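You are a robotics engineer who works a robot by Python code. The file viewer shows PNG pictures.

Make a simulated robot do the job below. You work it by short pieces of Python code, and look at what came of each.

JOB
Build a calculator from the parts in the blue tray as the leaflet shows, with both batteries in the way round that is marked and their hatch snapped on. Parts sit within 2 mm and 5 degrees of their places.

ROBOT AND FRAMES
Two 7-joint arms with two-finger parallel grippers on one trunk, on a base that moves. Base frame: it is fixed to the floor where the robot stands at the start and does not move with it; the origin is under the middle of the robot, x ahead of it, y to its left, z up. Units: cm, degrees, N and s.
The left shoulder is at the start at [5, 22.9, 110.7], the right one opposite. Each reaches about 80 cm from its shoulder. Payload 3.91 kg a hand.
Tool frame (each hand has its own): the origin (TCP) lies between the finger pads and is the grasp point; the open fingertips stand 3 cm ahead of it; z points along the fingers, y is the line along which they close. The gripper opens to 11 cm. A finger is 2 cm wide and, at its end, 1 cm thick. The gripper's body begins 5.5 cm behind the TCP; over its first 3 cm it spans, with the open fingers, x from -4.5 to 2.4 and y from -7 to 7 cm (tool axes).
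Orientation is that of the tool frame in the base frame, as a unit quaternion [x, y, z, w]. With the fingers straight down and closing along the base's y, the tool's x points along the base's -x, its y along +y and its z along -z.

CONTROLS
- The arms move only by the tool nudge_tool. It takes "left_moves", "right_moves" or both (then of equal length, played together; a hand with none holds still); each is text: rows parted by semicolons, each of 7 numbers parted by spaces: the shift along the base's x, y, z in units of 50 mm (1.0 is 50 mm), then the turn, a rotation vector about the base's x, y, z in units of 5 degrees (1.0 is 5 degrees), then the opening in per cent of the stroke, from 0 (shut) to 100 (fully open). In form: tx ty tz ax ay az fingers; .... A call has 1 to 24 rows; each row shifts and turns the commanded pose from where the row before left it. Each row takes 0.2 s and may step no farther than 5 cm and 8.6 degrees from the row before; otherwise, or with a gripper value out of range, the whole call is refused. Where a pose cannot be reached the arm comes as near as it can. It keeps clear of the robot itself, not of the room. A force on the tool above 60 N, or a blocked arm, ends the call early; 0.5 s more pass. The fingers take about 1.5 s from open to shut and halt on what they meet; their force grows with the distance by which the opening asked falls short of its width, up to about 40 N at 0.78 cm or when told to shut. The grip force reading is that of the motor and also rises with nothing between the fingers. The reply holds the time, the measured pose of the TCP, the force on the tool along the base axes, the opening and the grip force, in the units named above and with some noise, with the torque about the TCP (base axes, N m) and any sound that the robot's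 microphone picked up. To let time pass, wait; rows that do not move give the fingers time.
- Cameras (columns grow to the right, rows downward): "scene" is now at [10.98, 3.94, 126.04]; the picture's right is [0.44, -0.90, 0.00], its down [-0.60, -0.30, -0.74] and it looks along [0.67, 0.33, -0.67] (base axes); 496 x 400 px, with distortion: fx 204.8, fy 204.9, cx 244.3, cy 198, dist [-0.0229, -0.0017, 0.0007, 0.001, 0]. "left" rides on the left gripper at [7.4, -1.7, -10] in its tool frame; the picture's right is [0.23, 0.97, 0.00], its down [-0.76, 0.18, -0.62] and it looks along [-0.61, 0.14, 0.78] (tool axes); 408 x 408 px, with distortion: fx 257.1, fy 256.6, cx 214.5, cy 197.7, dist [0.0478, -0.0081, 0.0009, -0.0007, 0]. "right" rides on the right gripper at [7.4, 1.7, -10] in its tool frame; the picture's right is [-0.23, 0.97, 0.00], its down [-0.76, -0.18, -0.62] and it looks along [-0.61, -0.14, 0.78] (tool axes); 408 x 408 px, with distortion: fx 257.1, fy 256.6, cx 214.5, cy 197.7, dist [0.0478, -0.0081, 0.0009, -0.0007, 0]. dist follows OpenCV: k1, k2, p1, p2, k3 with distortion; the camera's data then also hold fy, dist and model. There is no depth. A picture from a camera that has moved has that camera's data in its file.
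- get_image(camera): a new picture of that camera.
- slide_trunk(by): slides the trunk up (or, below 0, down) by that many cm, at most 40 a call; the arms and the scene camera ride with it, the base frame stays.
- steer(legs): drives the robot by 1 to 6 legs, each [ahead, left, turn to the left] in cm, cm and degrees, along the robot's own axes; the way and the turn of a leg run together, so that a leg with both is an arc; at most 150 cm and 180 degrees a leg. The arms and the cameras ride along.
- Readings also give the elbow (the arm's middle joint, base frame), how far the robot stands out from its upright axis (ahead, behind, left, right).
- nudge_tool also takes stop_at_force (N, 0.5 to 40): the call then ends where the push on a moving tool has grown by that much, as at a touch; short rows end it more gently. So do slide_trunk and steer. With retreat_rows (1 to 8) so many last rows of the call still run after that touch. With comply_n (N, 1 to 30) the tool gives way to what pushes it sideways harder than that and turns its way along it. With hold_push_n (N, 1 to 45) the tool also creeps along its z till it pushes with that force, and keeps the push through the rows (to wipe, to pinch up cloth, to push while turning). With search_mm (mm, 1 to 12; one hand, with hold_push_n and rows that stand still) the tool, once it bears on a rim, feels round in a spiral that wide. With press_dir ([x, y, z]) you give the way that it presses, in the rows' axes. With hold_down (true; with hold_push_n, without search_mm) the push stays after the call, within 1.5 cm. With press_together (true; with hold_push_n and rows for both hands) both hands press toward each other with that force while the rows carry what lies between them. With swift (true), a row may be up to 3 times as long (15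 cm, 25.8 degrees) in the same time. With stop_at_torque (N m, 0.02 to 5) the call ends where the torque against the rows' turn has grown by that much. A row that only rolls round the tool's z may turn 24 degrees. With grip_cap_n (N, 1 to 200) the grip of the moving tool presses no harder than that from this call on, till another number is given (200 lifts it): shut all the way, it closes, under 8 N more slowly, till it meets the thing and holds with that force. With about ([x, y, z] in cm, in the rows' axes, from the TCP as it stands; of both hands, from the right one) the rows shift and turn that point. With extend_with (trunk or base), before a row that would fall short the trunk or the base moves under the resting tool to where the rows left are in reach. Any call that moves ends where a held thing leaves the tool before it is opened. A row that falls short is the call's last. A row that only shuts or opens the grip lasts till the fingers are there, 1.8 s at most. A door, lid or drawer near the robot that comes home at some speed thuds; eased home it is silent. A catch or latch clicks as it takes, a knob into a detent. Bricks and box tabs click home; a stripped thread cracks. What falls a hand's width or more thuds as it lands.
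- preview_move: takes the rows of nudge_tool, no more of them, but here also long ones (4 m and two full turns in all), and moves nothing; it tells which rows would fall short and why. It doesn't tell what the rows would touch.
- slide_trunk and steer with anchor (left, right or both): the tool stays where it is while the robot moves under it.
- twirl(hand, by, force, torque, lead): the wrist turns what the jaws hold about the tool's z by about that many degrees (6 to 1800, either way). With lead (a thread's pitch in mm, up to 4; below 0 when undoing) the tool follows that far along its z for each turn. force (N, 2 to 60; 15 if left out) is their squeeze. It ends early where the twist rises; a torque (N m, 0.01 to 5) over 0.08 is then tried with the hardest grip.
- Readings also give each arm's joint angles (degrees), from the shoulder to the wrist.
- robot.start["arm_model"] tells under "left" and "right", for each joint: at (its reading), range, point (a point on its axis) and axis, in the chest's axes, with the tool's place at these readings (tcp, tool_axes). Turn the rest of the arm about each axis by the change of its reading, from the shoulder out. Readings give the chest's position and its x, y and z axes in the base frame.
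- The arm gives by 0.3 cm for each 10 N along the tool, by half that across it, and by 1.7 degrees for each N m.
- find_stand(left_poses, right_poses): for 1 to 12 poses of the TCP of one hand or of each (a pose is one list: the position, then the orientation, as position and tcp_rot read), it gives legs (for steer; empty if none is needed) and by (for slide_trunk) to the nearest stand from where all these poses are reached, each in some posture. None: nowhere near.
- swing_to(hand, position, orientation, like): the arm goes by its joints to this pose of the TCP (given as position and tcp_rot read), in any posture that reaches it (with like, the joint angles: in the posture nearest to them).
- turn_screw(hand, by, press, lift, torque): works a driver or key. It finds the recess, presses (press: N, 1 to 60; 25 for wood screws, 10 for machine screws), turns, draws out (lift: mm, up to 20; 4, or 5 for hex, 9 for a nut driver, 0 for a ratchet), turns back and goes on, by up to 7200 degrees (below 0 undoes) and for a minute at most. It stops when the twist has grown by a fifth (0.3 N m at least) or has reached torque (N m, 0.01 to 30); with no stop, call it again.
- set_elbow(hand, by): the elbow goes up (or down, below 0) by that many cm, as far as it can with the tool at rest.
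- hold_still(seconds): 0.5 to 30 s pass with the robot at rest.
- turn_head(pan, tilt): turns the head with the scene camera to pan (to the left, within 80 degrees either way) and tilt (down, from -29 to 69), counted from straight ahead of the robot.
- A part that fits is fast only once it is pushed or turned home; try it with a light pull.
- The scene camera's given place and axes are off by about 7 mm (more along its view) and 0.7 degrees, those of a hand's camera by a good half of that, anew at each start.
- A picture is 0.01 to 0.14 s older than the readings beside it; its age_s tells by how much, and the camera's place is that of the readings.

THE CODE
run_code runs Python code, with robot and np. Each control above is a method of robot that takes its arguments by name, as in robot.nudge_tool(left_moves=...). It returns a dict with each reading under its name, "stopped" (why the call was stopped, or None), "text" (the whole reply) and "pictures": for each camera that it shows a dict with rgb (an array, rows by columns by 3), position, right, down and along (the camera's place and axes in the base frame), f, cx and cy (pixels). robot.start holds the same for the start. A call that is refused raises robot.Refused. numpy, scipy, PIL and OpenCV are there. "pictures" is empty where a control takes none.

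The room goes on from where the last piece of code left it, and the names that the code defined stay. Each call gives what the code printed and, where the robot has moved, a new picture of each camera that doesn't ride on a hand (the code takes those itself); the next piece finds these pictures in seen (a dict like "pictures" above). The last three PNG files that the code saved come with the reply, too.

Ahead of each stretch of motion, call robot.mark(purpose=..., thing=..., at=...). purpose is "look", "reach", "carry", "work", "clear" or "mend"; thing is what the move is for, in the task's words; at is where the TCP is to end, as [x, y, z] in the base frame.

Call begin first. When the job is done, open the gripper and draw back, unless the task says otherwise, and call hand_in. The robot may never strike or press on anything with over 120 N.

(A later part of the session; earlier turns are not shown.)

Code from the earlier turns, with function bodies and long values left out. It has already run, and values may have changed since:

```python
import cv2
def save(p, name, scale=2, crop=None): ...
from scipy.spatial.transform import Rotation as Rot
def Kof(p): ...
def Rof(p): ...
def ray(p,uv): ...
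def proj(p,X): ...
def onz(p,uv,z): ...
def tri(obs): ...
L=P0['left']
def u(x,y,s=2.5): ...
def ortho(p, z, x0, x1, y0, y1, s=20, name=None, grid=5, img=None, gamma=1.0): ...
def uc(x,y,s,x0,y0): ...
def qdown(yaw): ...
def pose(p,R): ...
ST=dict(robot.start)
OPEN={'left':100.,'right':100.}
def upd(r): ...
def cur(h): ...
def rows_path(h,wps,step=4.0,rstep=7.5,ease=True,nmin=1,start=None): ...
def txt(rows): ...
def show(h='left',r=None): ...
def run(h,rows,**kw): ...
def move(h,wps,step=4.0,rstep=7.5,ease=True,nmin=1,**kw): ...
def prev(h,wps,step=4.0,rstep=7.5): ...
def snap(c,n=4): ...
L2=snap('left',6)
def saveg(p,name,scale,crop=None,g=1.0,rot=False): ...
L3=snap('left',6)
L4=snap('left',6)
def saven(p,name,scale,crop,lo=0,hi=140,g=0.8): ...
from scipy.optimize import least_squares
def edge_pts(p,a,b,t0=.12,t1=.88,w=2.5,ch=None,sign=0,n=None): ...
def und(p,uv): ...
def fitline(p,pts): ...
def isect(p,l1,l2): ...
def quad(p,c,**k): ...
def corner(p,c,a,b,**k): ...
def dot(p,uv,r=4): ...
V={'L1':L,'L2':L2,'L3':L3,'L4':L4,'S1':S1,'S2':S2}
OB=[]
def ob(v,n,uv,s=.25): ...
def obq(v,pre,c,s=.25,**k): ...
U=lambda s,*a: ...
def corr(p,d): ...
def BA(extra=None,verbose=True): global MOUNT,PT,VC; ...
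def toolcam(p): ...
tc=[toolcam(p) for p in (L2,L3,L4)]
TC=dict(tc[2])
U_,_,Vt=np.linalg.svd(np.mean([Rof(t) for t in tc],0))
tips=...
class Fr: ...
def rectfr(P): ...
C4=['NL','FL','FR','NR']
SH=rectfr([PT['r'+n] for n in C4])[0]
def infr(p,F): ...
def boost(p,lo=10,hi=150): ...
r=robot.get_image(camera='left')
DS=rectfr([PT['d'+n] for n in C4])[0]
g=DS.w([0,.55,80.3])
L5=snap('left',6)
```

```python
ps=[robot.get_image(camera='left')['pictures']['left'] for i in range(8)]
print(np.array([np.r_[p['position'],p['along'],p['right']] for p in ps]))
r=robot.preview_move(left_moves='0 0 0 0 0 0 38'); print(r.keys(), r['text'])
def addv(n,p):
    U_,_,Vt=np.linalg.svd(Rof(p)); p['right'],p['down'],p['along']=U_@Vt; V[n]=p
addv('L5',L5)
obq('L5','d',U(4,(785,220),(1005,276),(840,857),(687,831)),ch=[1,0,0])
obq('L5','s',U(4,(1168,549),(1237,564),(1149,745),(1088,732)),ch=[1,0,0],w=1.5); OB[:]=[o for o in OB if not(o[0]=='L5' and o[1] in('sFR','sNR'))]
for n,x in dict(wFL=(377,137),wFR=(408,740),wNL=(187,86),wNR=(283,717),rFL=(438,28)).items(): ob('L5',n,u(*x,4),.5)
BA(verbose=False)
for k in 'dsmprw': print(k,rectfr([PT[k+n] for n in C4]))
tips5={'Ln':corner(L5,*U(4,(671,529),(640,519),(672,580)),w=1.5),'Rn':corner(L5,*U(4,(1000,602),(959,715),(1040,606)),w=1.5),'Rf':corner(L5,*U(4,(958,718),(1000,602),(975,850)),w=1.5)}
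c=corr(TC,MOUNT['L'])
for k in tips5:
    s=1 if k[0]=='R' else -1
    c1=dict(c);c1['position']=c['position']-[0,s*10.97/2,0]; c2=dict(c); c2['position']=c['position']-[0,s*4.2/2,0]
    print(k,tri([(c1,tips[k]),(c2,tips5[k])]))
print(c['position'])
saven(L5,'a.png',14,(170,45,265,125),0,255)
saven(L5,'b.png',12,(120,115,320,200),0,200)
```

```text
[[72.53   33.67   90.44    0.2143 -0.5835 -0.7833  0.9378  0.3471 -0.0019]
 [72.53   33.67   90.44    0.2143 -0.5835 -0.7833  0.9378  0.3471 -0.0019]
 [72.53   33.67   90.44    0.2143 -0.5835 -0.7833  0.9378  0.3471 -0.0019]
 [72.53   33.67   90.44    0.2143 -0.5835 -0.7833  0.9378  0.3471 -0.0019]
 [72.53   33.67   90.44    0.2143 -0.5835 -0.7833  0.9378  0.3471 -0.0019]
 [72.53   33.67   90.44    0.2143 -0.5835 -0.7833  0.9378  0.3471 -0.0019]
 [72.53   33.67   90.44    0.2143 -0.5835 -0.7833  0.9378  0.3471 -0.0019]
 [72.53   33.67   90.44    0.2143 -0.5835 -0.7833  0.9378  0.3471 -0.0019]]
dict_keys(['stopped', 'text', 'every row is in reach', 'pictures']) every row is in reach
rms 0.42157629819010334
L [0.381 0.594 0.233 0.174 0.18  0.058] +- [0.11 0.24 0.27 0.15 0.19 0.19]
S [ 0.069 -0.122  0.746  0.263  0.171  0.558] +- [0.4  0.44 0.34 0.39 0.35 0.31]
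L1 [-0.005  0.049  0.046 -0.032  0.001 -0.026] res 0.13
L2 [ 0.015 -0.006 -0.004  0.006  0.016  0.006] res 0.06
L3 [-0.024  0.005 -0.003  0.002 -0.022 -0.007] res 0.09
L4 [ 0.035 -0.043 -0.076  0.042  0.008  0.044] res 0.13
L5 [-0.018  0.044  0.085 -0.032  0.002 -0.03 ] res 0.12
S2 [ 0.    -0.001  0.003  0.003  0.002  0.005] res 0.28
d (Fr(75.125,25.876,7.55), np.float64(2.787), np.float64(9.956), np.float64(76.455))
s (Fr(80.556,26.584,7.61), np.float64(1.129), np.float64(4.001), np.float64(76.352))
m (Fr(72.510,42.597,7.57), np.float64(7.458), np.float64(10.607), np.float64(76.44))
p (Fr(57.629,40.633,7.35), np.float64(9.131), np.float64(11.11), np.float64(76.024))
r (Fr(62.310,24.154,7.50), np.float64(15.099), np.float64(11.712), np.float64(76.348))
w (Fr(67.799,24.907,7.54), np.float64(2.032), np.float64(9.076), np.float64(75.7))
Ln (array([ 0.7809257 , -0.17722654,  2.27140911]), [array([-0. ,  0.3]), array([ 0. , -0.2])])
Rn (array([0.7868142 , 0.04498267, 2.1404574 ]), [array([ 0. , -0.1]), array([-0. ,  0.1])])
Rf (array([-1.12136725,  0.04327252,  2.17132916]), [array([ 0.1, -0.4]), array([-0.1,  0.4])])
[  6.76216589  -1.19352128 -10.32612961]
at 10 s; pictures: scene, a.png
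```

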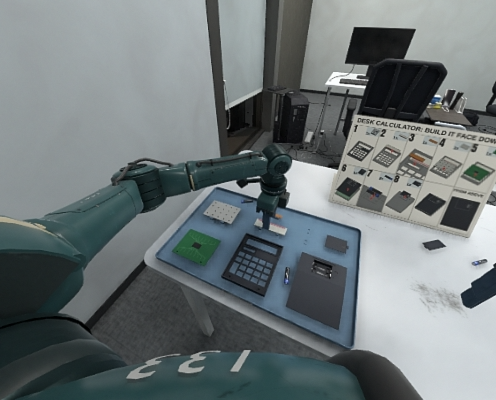

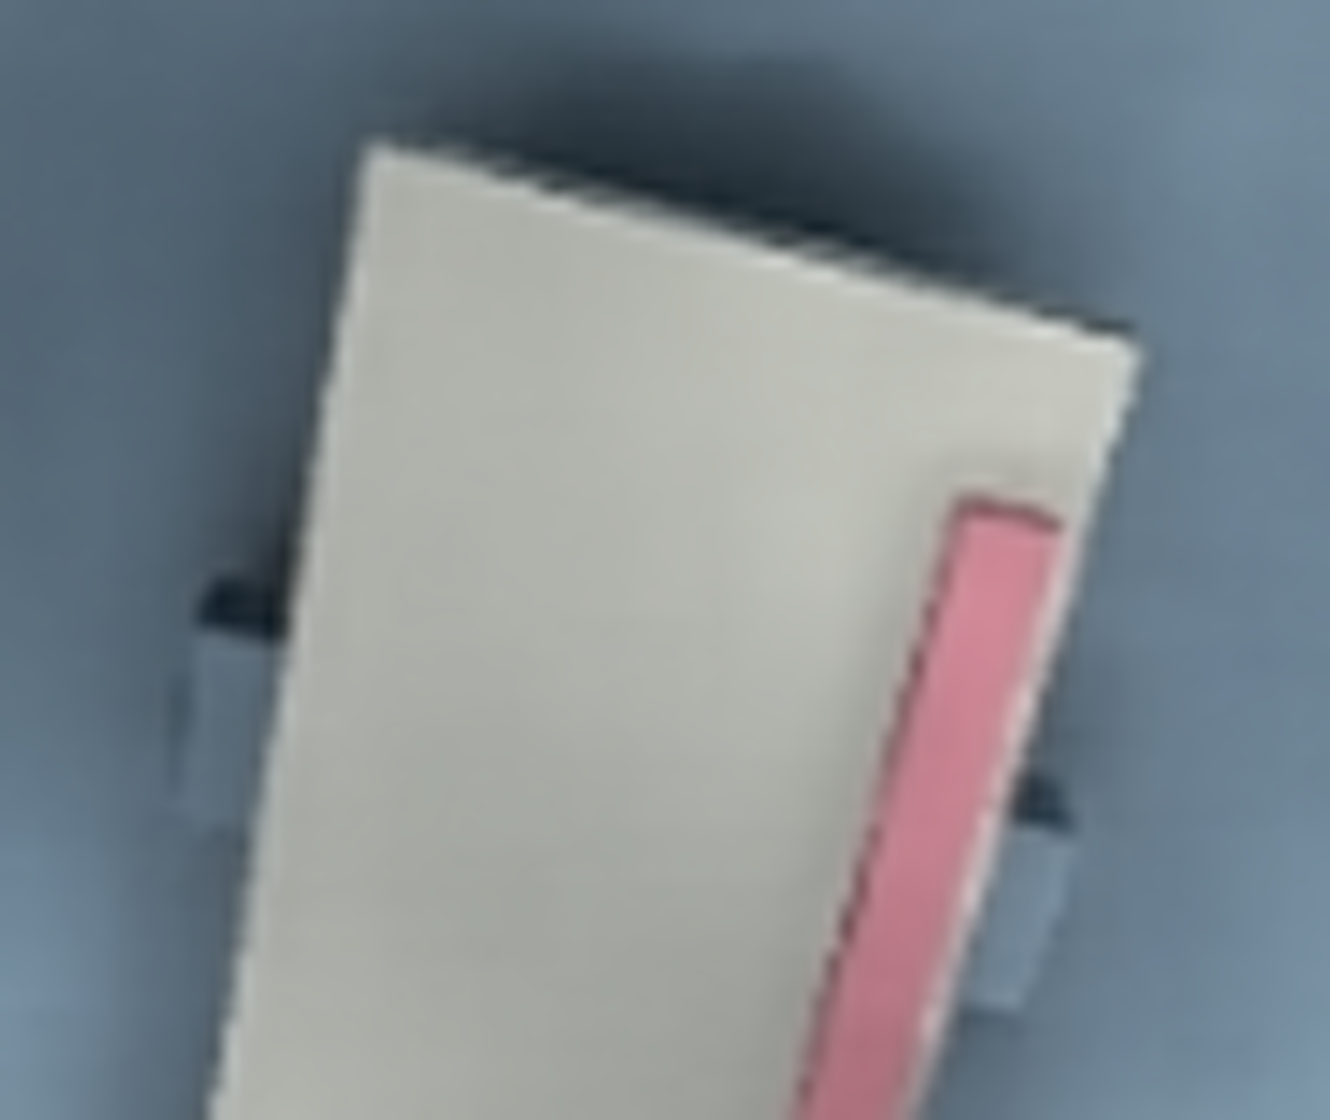

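```python
q0=np.array([o[2] for o in OB if o[0]=='L5' and o[1][0]=='d'])
for i in range(3):
    r=upd(robot.hold_still(seconds=.5)); p=snap('left',1)
    print(r['clock'],r['left_position'],r['left_tcp_rot'],r['left_force'],r['chest position'],p['position'],p['along'],np.round(toolcam(p)['position'],2),np.round((quad(p,q0,ch=[1,0,0])-q0).mean(0),2))
print(r['text'])
```

```text
10.5 [75.11, 26.49, 80.25] [0.661, 0.751, -0.002, -0.001] [-0.4, 0.5, -0.1] [24.85, 4.45, 110.57] [72.52 33.68 90.44] [ 0.2142 -0.5838 -0.7831] [  7.45  -1.7  -10.19] [ 0.12 -0.07]
11.0 [75.11, 26.5, 80.25] [0.661, 0.751, -0.002, -0.001] [0.3, -0.7, 0.0] [24.85, 4.45, 110.57] [72.52 33.68 90.45] [ 0.2143 -0.5837 -0.7832] [  7.44  -1.7  -10.2 ] [0.02 0.07]
11.5 [75.12, 26.5, 80.26] [0.661, 0.751, -0.002, -0.001] [-0.1, -0.9, -0.5] [24.85, 4.45, 110.57] [72.52 33.68 90.45] [ 0.2144 -0.5836 -0.7832] [  7.44  -1.71 -10.19] [ 0.01 -0.  ]
clock: 11.5
left_position: [75.12, 26.5, 80.26]
left_tcp_rot: [0.661, 0.751, -0.002, -0.001]
left_force: [-0.1, -0.9, -0.5]
left_mean force: [-0.14, -0.17, 0.43]
left_torque: [-0.01, 0.0, -0.01]
left_grip_width: 4.23
left_gripper_force: 0.0
left_joint angles: [65.7, 29.3, -72.9, 79.3, 68.5, -90.6, -42.9]
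left_elbow: [50.99, 44.41, 99.72]
right_position: [63.67, -17.04, 97.09]
right_tcp_rot: [-0.061, 0.998, -0.001, 0.0]
right_force: [0.2, -0.5, 0.7]
right_mean force: [0.15, 0.65, 0.06]
right_torque: [-0.03, 0.01, -0.02]
right_grip_width: 11.02
right_gripper_force: 0.1
right_joint angles: [86.6, 65.9, -74.9, 125.2, -84.2, 100.6, -120.3]
right_elbow: [50.12, -43.28, 110.15]
trunk travel left (down, up): [-32.7, 17.6]
robot x, y, heading: [24.28, 4.59, 7.0]
stands out: [58.2, 29.5, 43.5, 56.9]
chest position: [24.85, 4.45, 110.57]
chest axes: [[0.9928, 0.1201, 0.0], [-0.1201, 0.9928, 0.0], [0.0, 0.0, 1.0]]
head pan, tilt: [26.1, 42.2]
at 12 s; pictures: scene
```

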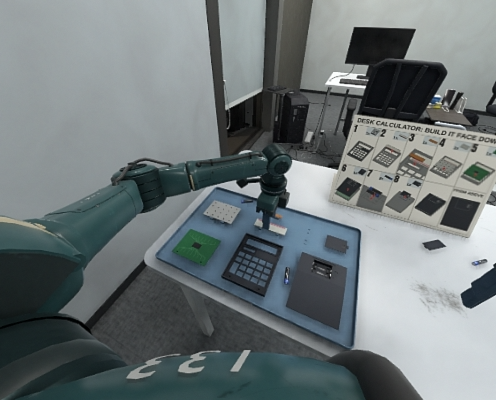

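```python
targets={'L3':(np.array([66,33,90.]),qdown(-62)),'L4':(np.array([74,27,85.]),qdown(-83)),'L5':(g.copy(),qdown(7.45-90))}
CMDS={'L2':V['L2']['tcp']}
for a,b in(('L2','L3'),('L3','L4'),('L4','L5')):
    CMDS[b]=(CMDS[a][0]+targets[b][0]-V[a]['tcp'][0], targets[b][1]*V[a]['tcp'][1].inv()*CMDS[a][1])
L['tcp']=(np.array(robot.start['left_position']),Rot.from_quat(robot.start['left_tcp_rot']))
tc=[toolcam(V[v]) for v in('L1','L2','L3','L4','L5')]
TC['position']=np.mean([t['position'] for t in tc]+[[7.4,-1.7,-10]]*3,0)
U_,_,Vt=np.linalg.svd(np.mean([Rof(t) for t in tc],0)); TC['right'],TC['down'],TC['along']=U_@Vt
print(TC['position'])
def tcp_from_cam(p,c):
    R=Rot.from_matrix(Rof(p).T@Rof(c)); return p['position']-R.apply(c['position']),R
def cam_from_tcp(t,c,p=None):
    q=dict(c if p is None else p); q['position']=t[0]+t[1].apply(c['position'])
    for k in('right','down','along'): q[k]=t[1].apply(c[k])
    return q
def pnp(p,X,uv,s=None,prior=(.5,.5)):
    s=np.full(len(X),.25) if s is None else np.array(s)
    f=lambda d:np.r_[((proj(corr(p,d),X)-uv)/s[:,None]).ravel(),d[:3]/prior[0],d[3:]/prior[1]]
    sol=least_squares(f,np.zeros(6),loss='soft_l1',f_scale=2); return corr(p,sol.x)
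dr=lambda A,B:np.round(np.degrees((A*B.inv()).as_rotvec()),2)
for v in CMDS:
    c0,R0=CMDS[v]; a=tcp_from_cam(V[v],TC); b=tcp_from_cam(VC[v],corr(TC,MOUNT['L']))
    print(v,'read',np.round(V[v]['tcp'][0]-c0,2),dr(V[v]['tcp'][1],R0),'cam',np.round(a[0]-c0,2),dr(a[1],R0),'BA',np.round(b[0]-c0,2),dr(b[1],R0))
Vraw=dict(V)
for mode in('cmd','read'):
    for v in CMDS: V[v]=cam_from_tcp(CMDS[v] if mode=='cmd' else Vraw[v]['tcp'],TC,Vraw[v])
    print(mode); BA(verbose=False); print(rectfr([PT['d'+n] for n in C4]))
V.update(Vraw)
```

```text
[  7.356038    -1.70014694 -10.08508863]
L2 read [0. 0. 0.] [0. 0. 0.] cam [ 0.11 -0.04  0.19] [-0.01 -0.07  0.02] BA [ 0.1  -0.03  0.19] [ 0.01 -0.06  0.02]
L3 read [-0.03  0.11  0.08] [ 0.04 -0.16  0.15] cam [0.06 0.06 0.07] [ 0.06 -0.05  0.11] BA [0.04 0.04 0.08] [ 0.04 -0.03  0.1 ]
L4 read [ 0.07 -0.09  0.13] [-0.02 -0.16 -0.04] cam [ 0.04 -0.17  0.11] [-0.07 -0.1   0.03] BA [ 0.04 -0.07  0.14] [-0.02 -0.11  0.  ]
L5 read [0.09 0.08 0.07] [-0.12  0.08 -0.2 ] cam [0.1  0.18 0.18] [ 0.   -0.07 -0.28] BA [0.11 0.09 0.14] [-0.03 -0.06 -0.26]
cmd
rms 0.42209388880606113
L [ 0.427  0.559  0.229  0.197  0.132 -0.201] +- [0.11 0.23 0.27 0.15 0.19 0.19]
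S [ 0.085 -0.122  0.751  0.115  0.102  0.47 ] +- [0.4  0.43 0.34 0.38 0.35 0.31]
L1 [-0.007 -0.041  0.071  0.038 -0.     0.001] res 0.12
L2 [ 0.007  0.01  -0.007 -0.01   0.002  0.006] res 0.06
L3 [-0.005 -0.027 -0.002  0.042  0.024 -0.054] res 0.09
L4 [-0.04   0.068  0.027 -0.055 -0.008 -0.026] res 0.12
L5 [ 0.048 -0.023 -0.025  0.012 -0.013  0.073] res 0.11
S2 [ 0.    -0.001  0.003  0.001  0.001  0.004] res 0.28
(Fr(75.055,25.857,7.87), np.float64(2.795), np.float64(10.011), np.float64(76.266))
read
rms 0.37153462101840207
L [ 0.478  0.594  0.274  0.137 -0.067 -0.196] +- [0.11 0.24 0.28 0.15 0.18 0.19]
S [ 0.106 -0.208  0.683  0.109  0.153  0.49 ] +- [0.4  0.44 0.34 0.38 0.35 0.31]
L1 [ 0.033 -0.04   0.047  0.028  0.037 -0.002] res 0.14
L2 [ 0.01   0.011 -0.016 -0.006  0.013 -0.013] res 0.07
L3 [-0.018  0.003  0.026 -0.003 -0.026 -0.011] res 0.08
L4 [-0.011 -0.017 -0.012  0.014 -0.003 -0.013] res 0.1
L5 [ 0.019  0.018  0.001 -0.011  0.001  0.034] res 0.1
S2 [ 0.    -0.001  0.003  0.001  0.002  0.005] res 0.27
(Fr(75.160,25.789,7.60), np.float64(2.807), np.float64(10.007), np.float64(76.285))
at 12 s; pictures: none, as the robot has not moved
```

```python
def avgpose(ts):
    return np.mean([t[0] for t in ts],0), Rot.concatenate([t[1] for t in ts]).mean()
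off=np.mean([avgpose([Vraw[v]['tcp'],tcp_from_cam(Vraw[v],TC)])[0]-CMDS[v][0] for v in CMDS],0); print(off)
for v in ['L1']+list(CMDS):
    ts=[Vraw[v]['tcp'],tcp_from_cam(Vraw[v],TC)]
    if v in CMDS: ts.append((CMDS[v][0]+off,CMDS[v][1]))
    V[v]=cam_from_tcp(avgpose(ts),TC,Vraw[v]); V[v]['est']=avgpose(ts)
TIPS=[(k,uv,10.99) for k,uv in tips.items()]+[(k,uv,4.2) for k,uv in tips5.items()]
def tipX(k,w,z,hw,go): return [hw*(1 if k[1]=='n' else -1),(w/2+go)*(1 if k[0]=='R' else -1),z]
def extra(M,P):
    global TIPFIT
    c=corr(TC,M['L']); uv=np.array([t[1] for t in TIPS])
    f=lambda x:((proj(c,[tipX(k,w,*x) for k,_,w in TIPS])-uv)/.5).ravel()
    x=np.array([c['position'][2]+12.5,.96,.1])
    for it in range(2):
        r=f(x); J=np.array([(f(x+e*1e-4)-r)/1e-4 for e in np.eye(3)]).T; x=x-np.linalg.lstsq(J,r,rcond=None)[0]
    TIPFIT=x
    out=list(f(x))
    for k in 'dsmprw':
        z=np.array([P[k+n][2] for n in C4]); out+=list((z-z.mean())/.03)
    z=np.array([P[n][2] for n in P if n[0]=='k']); out+=list((z-z.mean())/.03)
    return out
BA(extra,verbose=False)
for k in 'dsmprw': print(k,rectfr([PT[k+n] for n in C4]))
CT=corr(TC,MOUNT['L']); print(CT['position'],TIPFIT,np.round(extra(MOUNT,PT)[:14],1))
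t,Rt=tcp_from_cam(VC['L5'],CT); print(t,dr(Rt,qdown(-82.55)))
print(np.round(Rt.inv().apply(np.array([PT['d'+n] for n in C4])-t),2))
saven(L5,'a.png',14,(160,150,240,225),0,255)
```

```text
[0.05530512 0.01691548 0.10413537]
rms 0.41844925177687037
L [ 0.437  0.487  0.237  0.147  0.219 -0.248] +- [0.03 0.21 0.26 0.11 0.12 0.1 ]
S [ 0.135 -0.247  0.715  0.093  0.04   0.454] +- [0.37 0.41 0.31 0.35 0.32 0.26]
L1 [-0.01   0.033  0.06  -0.013  0.01   0.02 ] res 0.17
L2 [ 0.025  0.01  -0.003 -0.014  0.031 -0.005] res 0.07
L3 [-0.03  -0.002  0.008  0.016 -0.027 -0.029] res 0.14
L4 [-0.009  0.001 -0.02   0.001 -0.005  0.001] res 0.11
L5 [ 0.016  0.009  0.022 -0.004  0.004  0.022] res 0.13
S2 [ 0.001 -0.001  0.003  0.001  0.     0.004] res 0.26
d (Fr(75.154,25.913,7.79), np.float64(2.816), np.float64(10.014), np.float64(76.273))
s (Fr(80.602,26.656,7.76), np.float64(1.128), np.float64(4.014), np.float64(76.162))
m (Fr(72.400,42.676,7.78), np.float64(7.496), np.float64(10.594), np.float64(76.34))
p (Fr(57.528,40.646,7.71), np.float64(9.126), np.float64(11.087), np.float64(75.966))
r (Fr(62.310,24.164,7.67), np.float64(15.106), np.float64(11.76), np.float64(76.254))
w (Fr(67.790,24.887,7.66), np.float64(2.067), np.float64(9.179), np.float64(75.548))
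[  6.94018041  -1.15417454 -10.20234834] [2.32989882 0.9575475  0.10781844] [-0.3  0.4 -0.5 -0.5 -0.1 -0.2  0.1 -0.3  0.8  0.2  0.2 -0.5 -0.1  0.6]
[75.13124064 26.48769842 80.27562091] [-0.02  0.15 -0.14]
[[ 4.42 -1.48  4.02]
 [ 4.44  1.32  3.99]
 [-5.56  1.41  3.99]
 [-5.6  -1.41  4.01]]
at 12 s; pictures: a.png
```

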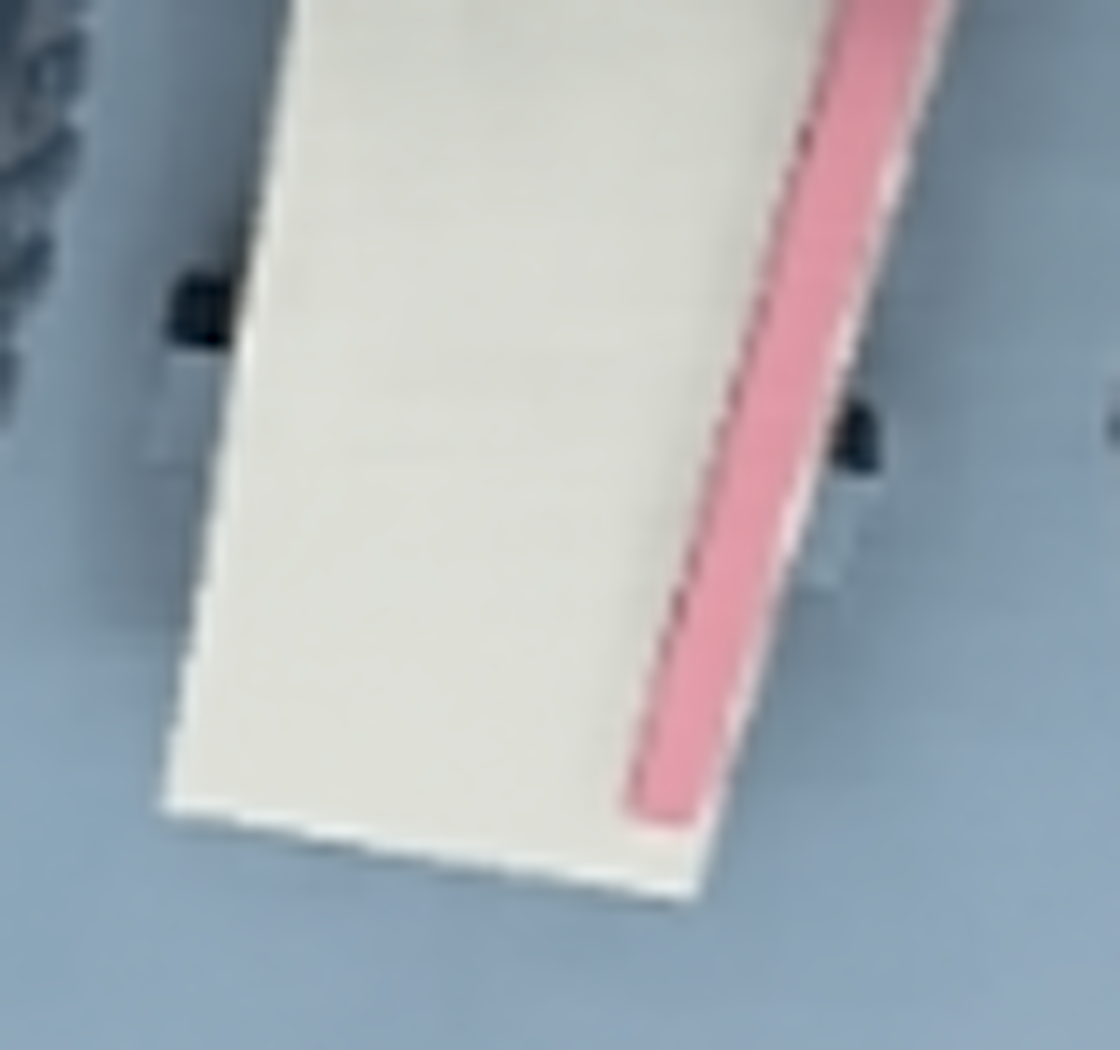

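```python
EST={'left':(t,Rt),'right':(np.array(ST['right_position']),Rot.from_quat(ST['right_tcp_rot']))}
def rd(h): return np.array(ST[h+'_position'],float), Rot.from_quat(ST[h+'_tcp_rot'])
def cur(h): return EST[h]
def orth(p):
    U_,_,Vt=np.linalg.svd(Rof(p)); p['right'],p['down'],p['along']=U_@Vt; return p
def ypr(R):
    e=(R*Rot.from_quat([0,1,0,0]).inv()).as_euler('ZYX',degrees=True); return np.round(e,2)
def show(h='left'):
    print('t',ST['clock'],h,'est',np.round(EST[h][0],2),ypr(EST[h][1]),'read',ST[h+'_position'],'F',ST[h+'_force'],'Fm',ST.get(h+'_mean force'),'T',ST[h+'_torque'],'w',ST[h+'_grip_width'],'gf',ST[h+'_gripper_force'],'stopped',ST.get('stopped'))
    for l in ST.get('text','').split('\n'):
        if not any(l.startswith(k) for k in('clock','left_','right_','trunk travel','robot x','stands out','chest','head pan')): print('  |',l)
def run(h,rows,**kw):
    p,R=EST[h]; ST.pop(h+'_mean force',None)
    for i in range(0,len(rows),24):
        r=upd(robot.nudge_tool(**{h+'_moves':txt(rows[i:i+24])},**kw))
        OPEN[h]=rows[i:i+24][-1][6]
        if r['stopped']: break
    for w in rows: p=p+np.array(w[:3])*5; R=Rot.from_rotvec(np.radians(np.array(w[3:6])*5))*R
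    ts=[rd(h)]
    if h=='left': ts.append(tcp_from_cam(orth(dict(robot.get_image(camera=h)['pictures'][h])),TC))
    if not r['stopped'] and 'hold_push_n' not in kw and np.linalg.norm(p-avgpose(ts)[0])<.25: ts+=[(p,R)]*3
    EST[h]=avgpose(ts); show(h); return r
def snap(c,n=4):
    ps=[robot.get_image(camera=c)['pictures'][c] for i in range(n)]
    p=dict(ps[-1]); p['rgb']=np.mean([np.asarray(q['rgb'],float) for q in ps],0); orth(p)
    if c!='scene': p['tcp']=cur(c); p['w']=ST[c+'_grip_width']; p['read']=rd(c)
    if c=='left': p=cam_from_tcp(cur(c),TC,p)
    return p
def cal(p): return corr(p,MOUNT['L' if p['f']>250 else 'S'])
def rel(h,d,dR=None,o=None,n=1,still=0,**kw):
    o=OPEN[h] if o is None else o
    rv=np.zeros(3) if dR is None else np.array(dR,float)
    rows=[list(np.array(d,float)/5/n)+list(rv/5/n)+[OPEN[h]+(o-OPEN[h])*(i+1)/n] for i in range(n)]+[[0]*6+[o]]*still
    return run(h,rows,**kw)
DS=rectfr([PT['d'+n] for n in C4])[0]
g=DS.w([0,.55,78.45])
rows=rows_path('left',[(g,qdown(DS.yaw-90),38)],step=.45,ease=False)+[[0,0,-.1/5,0,0,0,38]]*13
run('left',rows,stop_at_force=2.5)
L6=snap('left',6); saveg(L6,'a.png',4,(0,0,408,290),.8)
```

```text
t 15.6 left est [75.06 26.32 77.42] [-82.32   0.08  -0.16] read [75.01, 26.27, 77.42] F [-0.6, 0.8, -0.2] Fm None T [0.04, -0.03, -0.02] w 4.23 gf 0.0 stopped stopped in row 18 (left hand): the force on the tool changed by as much as was asked; the commanded pose now lies on the row's line, as far along as the tool got
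  | left joints allow a turn about the tool's z of: [130.0, -260.0]
  | stopped in row 18 (left hand): the force on the tool changed by as much as was asked; the commanded pose now lies on the row's line, as far along as the tool got
at 16 s; pictures: scene, a.png
```

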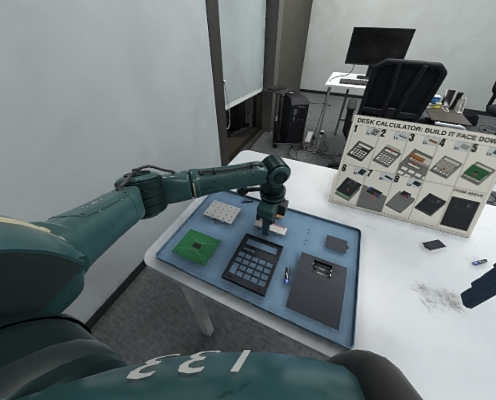

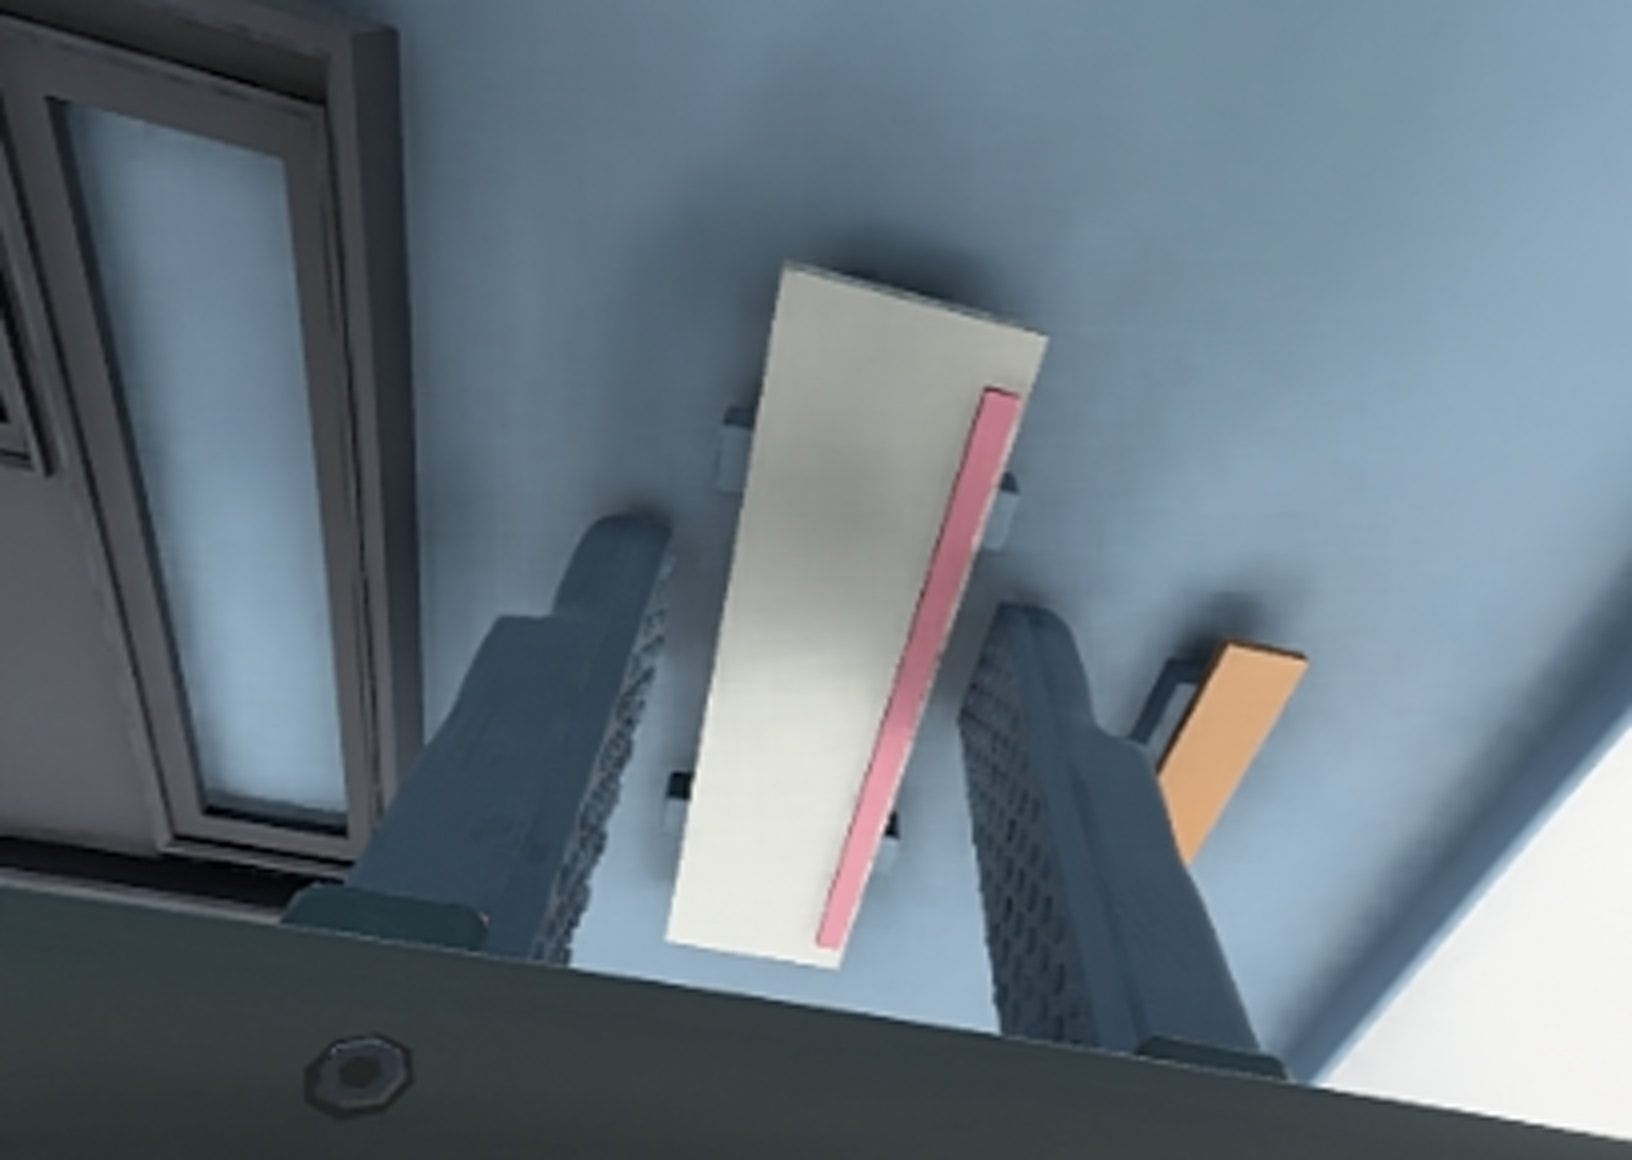

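```python
V['L6']=L6
obq('L6','d',U(4,(786,266),(1049,339),(838,969),(666,939)),ch=[1,0,0])
for n,x in dict(wFL=(286,160),wFR=(347,837),wNL=(47,96),wNR=(202,814),rFL=(352,36),sNL=(1227,646),sFL=(1308,661)).items(): ob('L6',n,u(*x,4),.5)
BA(extra,verbose=False)
for k in 'dsmprw': print(k,rectfr([PT[k+n] for n in C4]))
CT=corr(TC,MOUNT['L']); print(CT['position'],TIPFIT)
t,Rt=tcp_from_cam(VC['L6'],CT); print(t,ypr(Rt))
print(np.round(Rt.inv().apply(np.array([PT['d'+n] for n in C4])-t),2))
DS=rectfr([PT['d'+n] for n in C4])[0]
def planeview(p,o,e1,e2,r1,r2,s=200,lo=0,hi=255):
    a=np.arange(r1[0],r1[1],1/s); b=np.arange(r2[1],r2[0],-1/s)
    A,B=np.meshgrid(a,b); X=np.array(o)+A[...,None]*np.array(e1)+B[...,None]*np.array(e2)
    uv=proj(p,X.reshape(-1,3)).reshape(A.shape+(2,)).astype(np.float32)
    im=cv2.remap(np.asarray(p['rgb'],np.float32),uv[...,0],uv[...,1],cv2.INTER_CUBIC)
    return (np.clip((im-lo)/(hi-lo),0,1)*255).astype(np.uint8),a,b
saven(L6,'a.png',14,(170,55,270,145),20,200)
saven(L6,'b.png',10,(155,150,335,250),0,220)
```

```text
rms 0.4477458711874009
L [ 0.445  0.475  0.241  0.139  0.191 -0.23 ] +- [0.03 0.21 0.26 0.1  0.12 0.1 ]
S [ 0.145 -0.236  0.649  0.072  0.056  0.492] +- [0.37 0.41 0.3  0.35 0.32 0.26]
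L1 [-0.001  0.012  0.045 -0.     0.015  0.025] res 0.17
L2 [ 0.029  0.007 -0.002 -0.011  0.035 -0.001] res 0.07
L3 [-0.038 -0.006  0.015  0.02  -0.039 -0.025] res 0.15
L4 [-0.009  0.011 -0.003 -0.008 -0.014  0.016] res 0.09
L5 [ 0.016  0.017  0.053 -0.005 -0.01   0.036] res 0.22
L6 [ 0.011 -0.012 -0.057 -0.001  0.033 -0.029] res 0.22
S2 [ 0.001 -0.001  0.003  0.001  0.001  0.005] res 0.26
d (Fr(75.167,25.873,7.72), np.float64(2.822), np.float64(10.043), np.float64(76.202))
s (Fr(80.636,26.607,7.76), np.float64(1.131), np.float64(4.026), np.float64(76.078))
m (Fr(72.412,42.672,7.75), np.float64(7.507), np.float64(10.608), np.float64(76.284))
p (Fr(57.518,40.647,7.68), np.float64(9.137), np.float64(11.101), np.float64(75.913))
r (Fr(62.299,24.132,7.61), np.float64(15.127), np.float64(11.773), np.float64(76.193))
w (Fr(67.782,24.862,7.59), np.float64(2.074), np.float64(9.191), np.float64(75.498))
[  6.94853804  -1.14803144 -10.19138302] [2.3486533  0.95856607 0.11072813]
[75.06451013 26.36911001 77.4600821 ] [-82.28   0.08  -0.16]
[[ 4.52 -1.37  1.28]
 [ 4.51  1.45  1.25]
 [-5.52  1.45  1.24]
 [-5.54 -1.38  1.26]]
at 16 s; pictures: a.png, b.png
```

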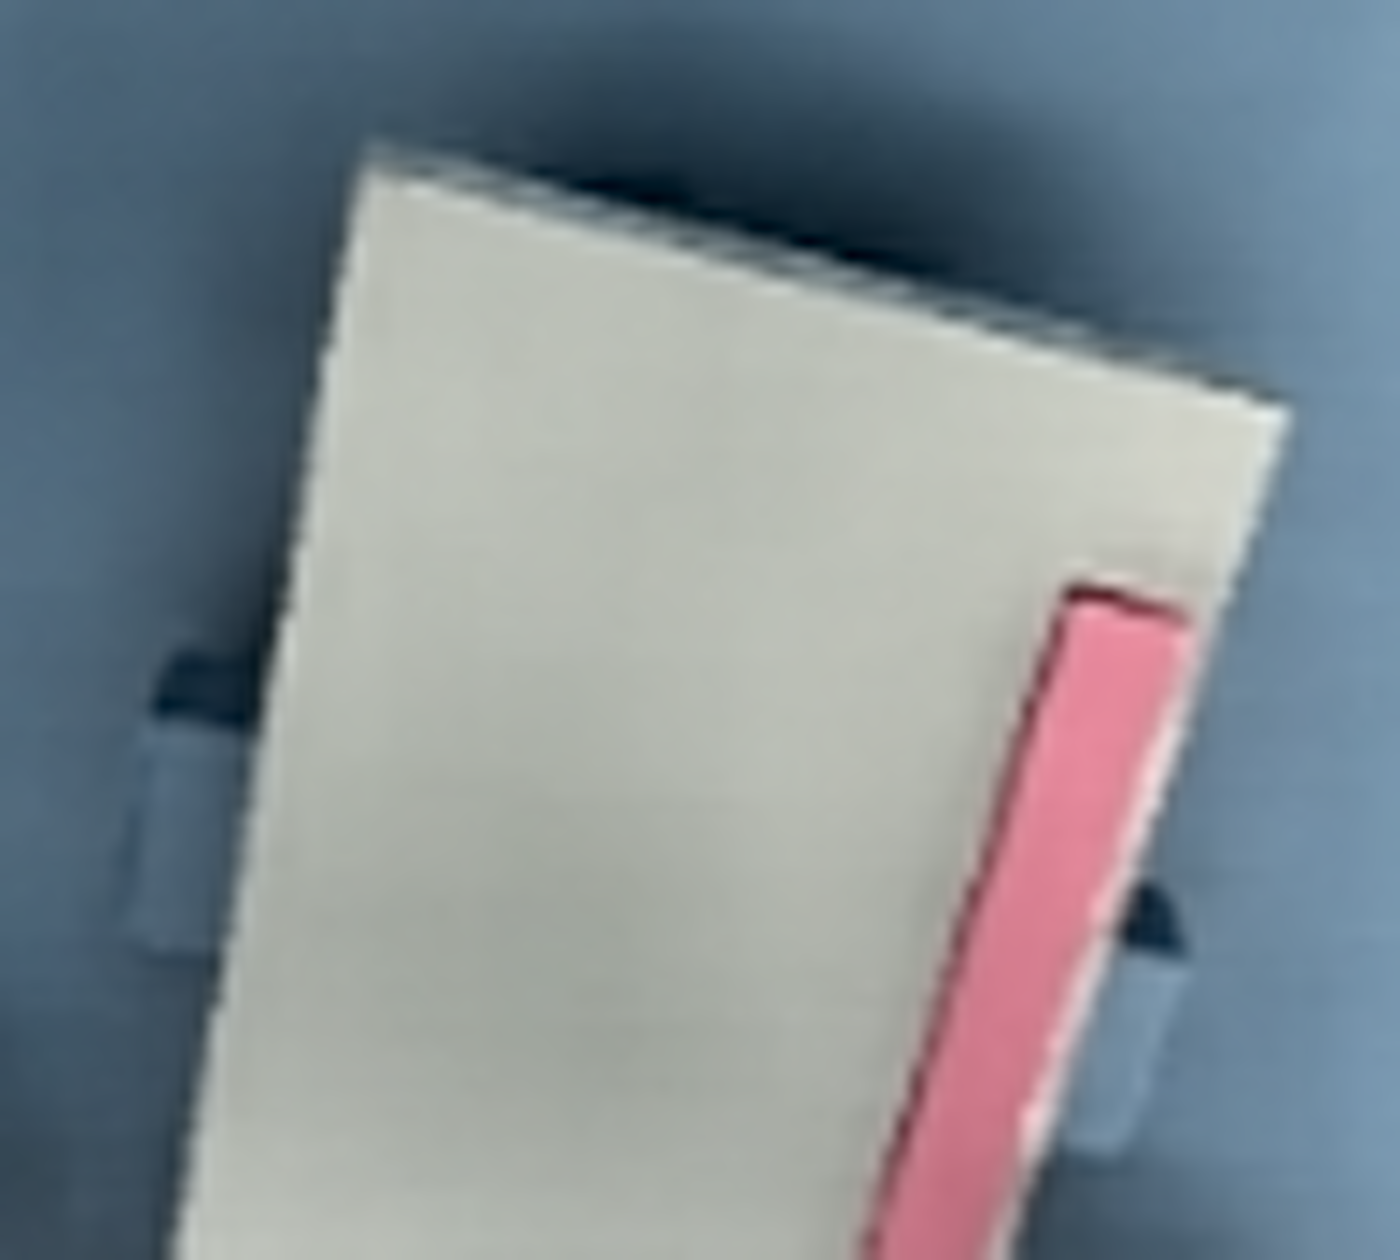

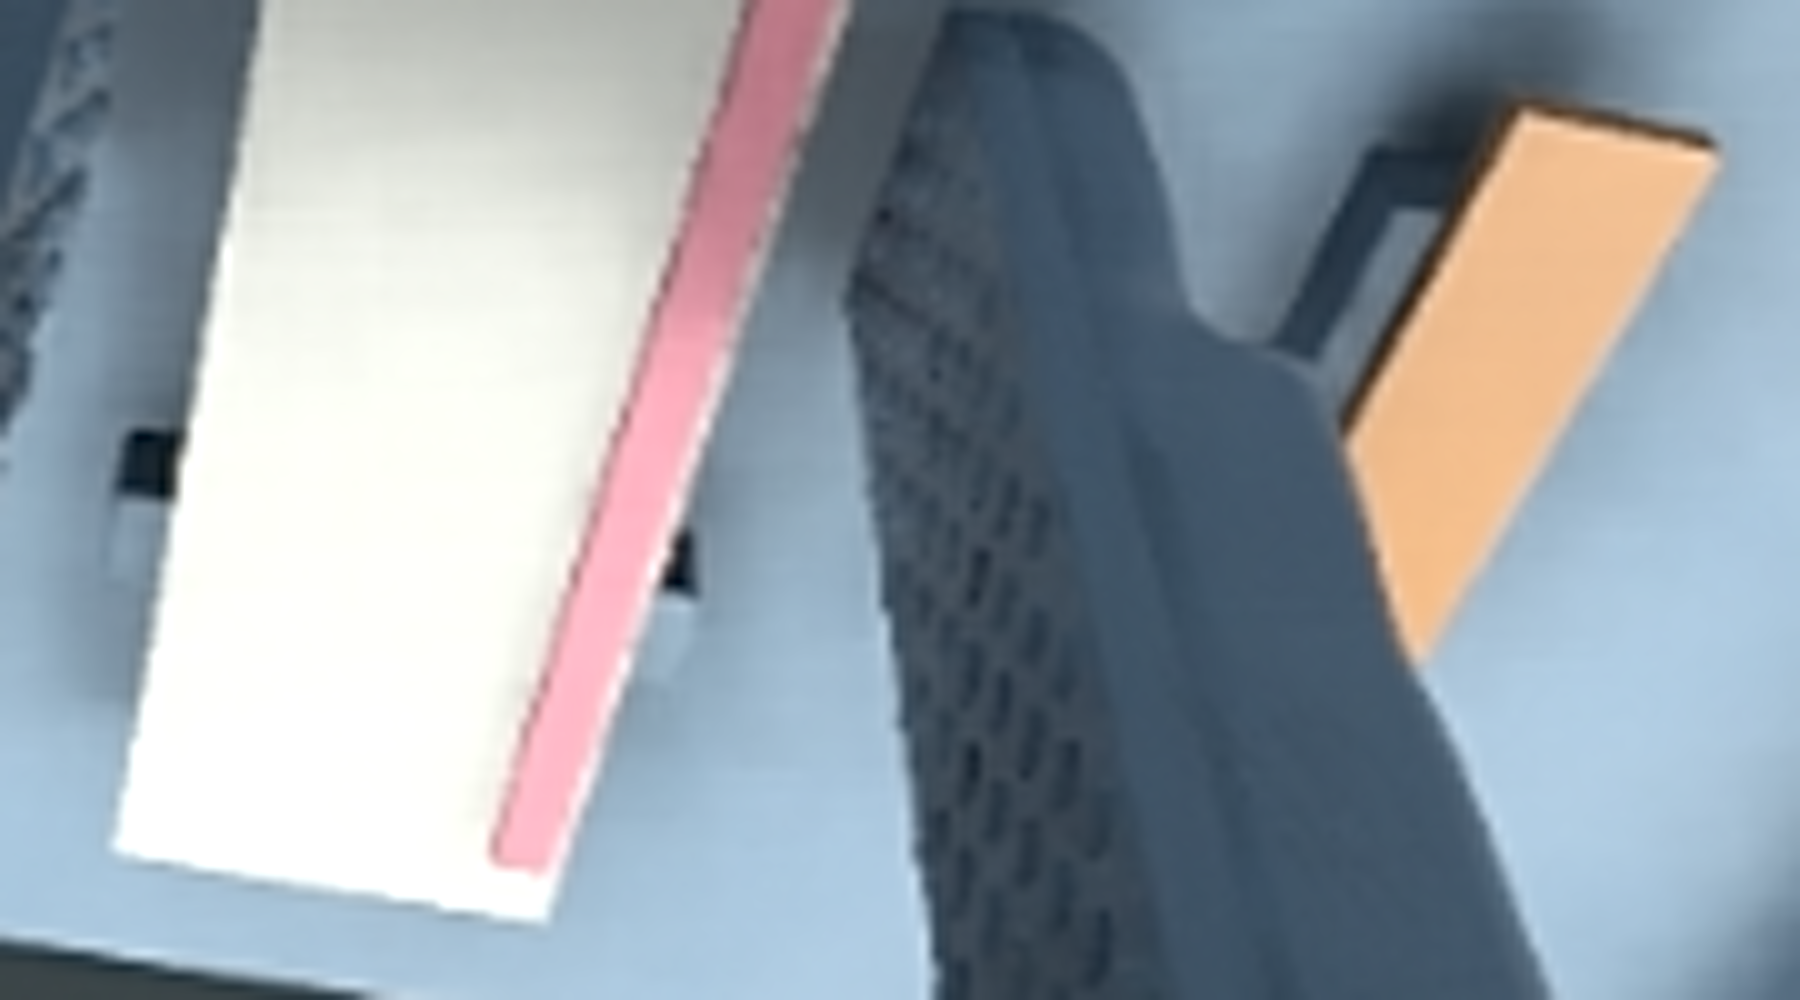

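```python
EST['left']=(t,Rt)
rows=[[.02/5,0,.38/5,0,0,0,35],[.02/5,0,.37/5,0,0,0,32],[0,0,0,0,0,0,32],[0,0,0,0,0,0,0],[0,0,0,0,0,0,0]]
run('left',rows,grip_cap_n=12)
L7=snap('left',6); saveg(L7,'a.png',4,(0,0,408,290),.8)
def held(p,X0,**k):
    """fit a rigid part (corners X0 in the tool frame as first guess) to the picture; gives corners in the tool frame"""
    c=dict(CT); c['rgb']=p['rgb']; X0=np.array(X0,float); m=X0.mean(0)
    uv=quad(c,proj(c,X0),**k)
    f=lambda d:Rot.from_rotvec(d[3:]).apply(X0-m)+m+d[:3]
    s=least_squares(lambda d:(proj(c,f(d))-uv).ravel(),np.zeros(6))
    print('centre',np.round(f(s.x).mean(0),3),'turn',np.round(np.degrees(s.x[3:]),2),'res',np.round(s.fun.std(),2)); return f(s.x)
DX=np.array([[5,-1.4,0],[5,1.4,0],[-5,1.4,0],[-5,-1.4,0]])
held(L6,DX+[-.5,0,1.25],ch=[1,0,0]); H=held(L7,DX+[-.5,0,2.0],ch=[1,0,0])
```

```text
t 17.3 left est [75.07 26.37 78.18] [-82.12   0.08  -0.19] read [74.97, 26.36, 78.09] F [0.7, -0.3, 0.5] Fm [-0.04, 0.03, -0.07] T [-0.01, -0.01, -0.02] w 2.74 gf 10.7 stopped None
  | left joints allow a turn about the tool's z of: [130.0, -260.0]
centre [-0.47   0.032  1.21 ] turn [-0.82 -0.16  0.1 ] res 0.35
centre [-0.396 -0.006  1.89 ] turn [-0.45 -0.06  0.25] res 0.12
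at 17 s; pictures: scene, a.png
```

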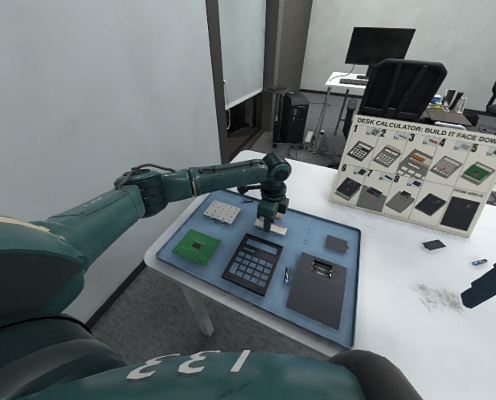

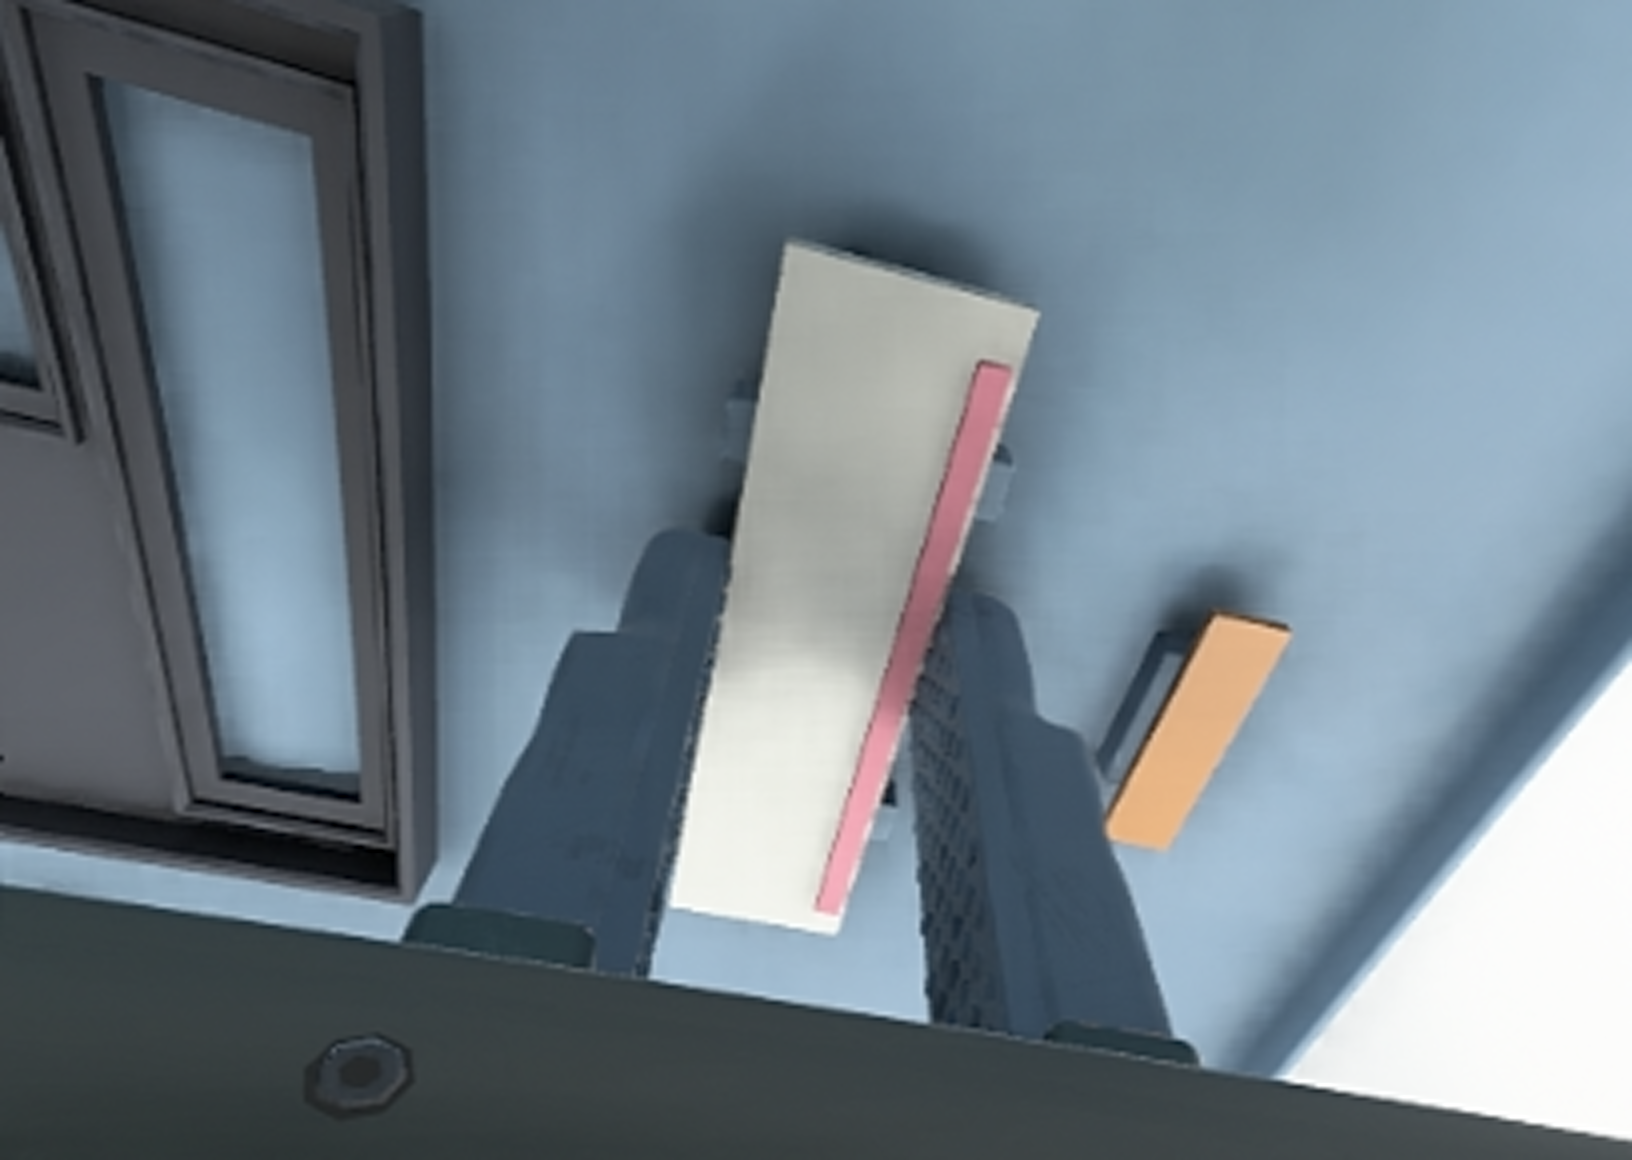

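```python
SH=rectfr([PT['r'+n] for n in C4])[0]
robot.mark(purpose='carry',thing='display',at=[67.6,24.5,78])
def tilt(F,b=0,a=0): return F.R*Rot.from_euler('yx',[b,a],degrees=True)*F.R.inv()
Rp=tilt(SH,-8)*qdown(SH.yaw+90)
hc=H.mean(0)
tgt=SH.w([5.53,0,78.6])-Rp.apply(hc)
p0=cur('left')[0]
move('left',[(p0+[0,0,1.2],None,None)],step=.6,ease=False) if False else None
rows=rows_path('left',[(p0+[0,0,1.5],None,None)],step=.8,ease=False)+rows_path('left',[([70,25,84],qdown(8),None)],rstep=8.4,start=(p0+[0,0,1.5],cur('left')[1]))
run('left',rows)
L8=snap('left',4)
if not ST['stopped']: move('left',[(tgt,Rp,None)],rstep=8.4)
L9=snap('left',6); saveg(L8,'a.png',4,(0,0,408,290),.7); saveg(L9,'b.png',4,(0,0,408,290),.7)
H=held(L9,H,ch=[1,0,0])
```

```text
t 20.5 left est [70.03 25.06 84.01] [ 8.15 -0.02  0.06] read [70.12, 25.17, 84.04] F [0.6, -0.2, 1.0] Fm None T [-0.04, 0.02, 0.0] w 2.73 gf 10.0 stopped None
  | left joints allow a turn about the tool's z of: [230.0, -120.0]
t 23.3 left est [67.56 24.41 80.46] [97.67 -0.06 -7.91] read [67.57, 24.29, 80.4] F [0.2, -0.2, -0.6] Fm None T [0.01, -0.01, -0.01] w 2.73 gf 10.2 stopped None
  | left joints allow a turn about the tool's z of: [330.0, -40.0]
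centre [-0.332 -0.008  1.845] turn [ 0.23 -0.17 -0.02] res 0.11
at 23 s; pictures: scene, a.png, b.png
```

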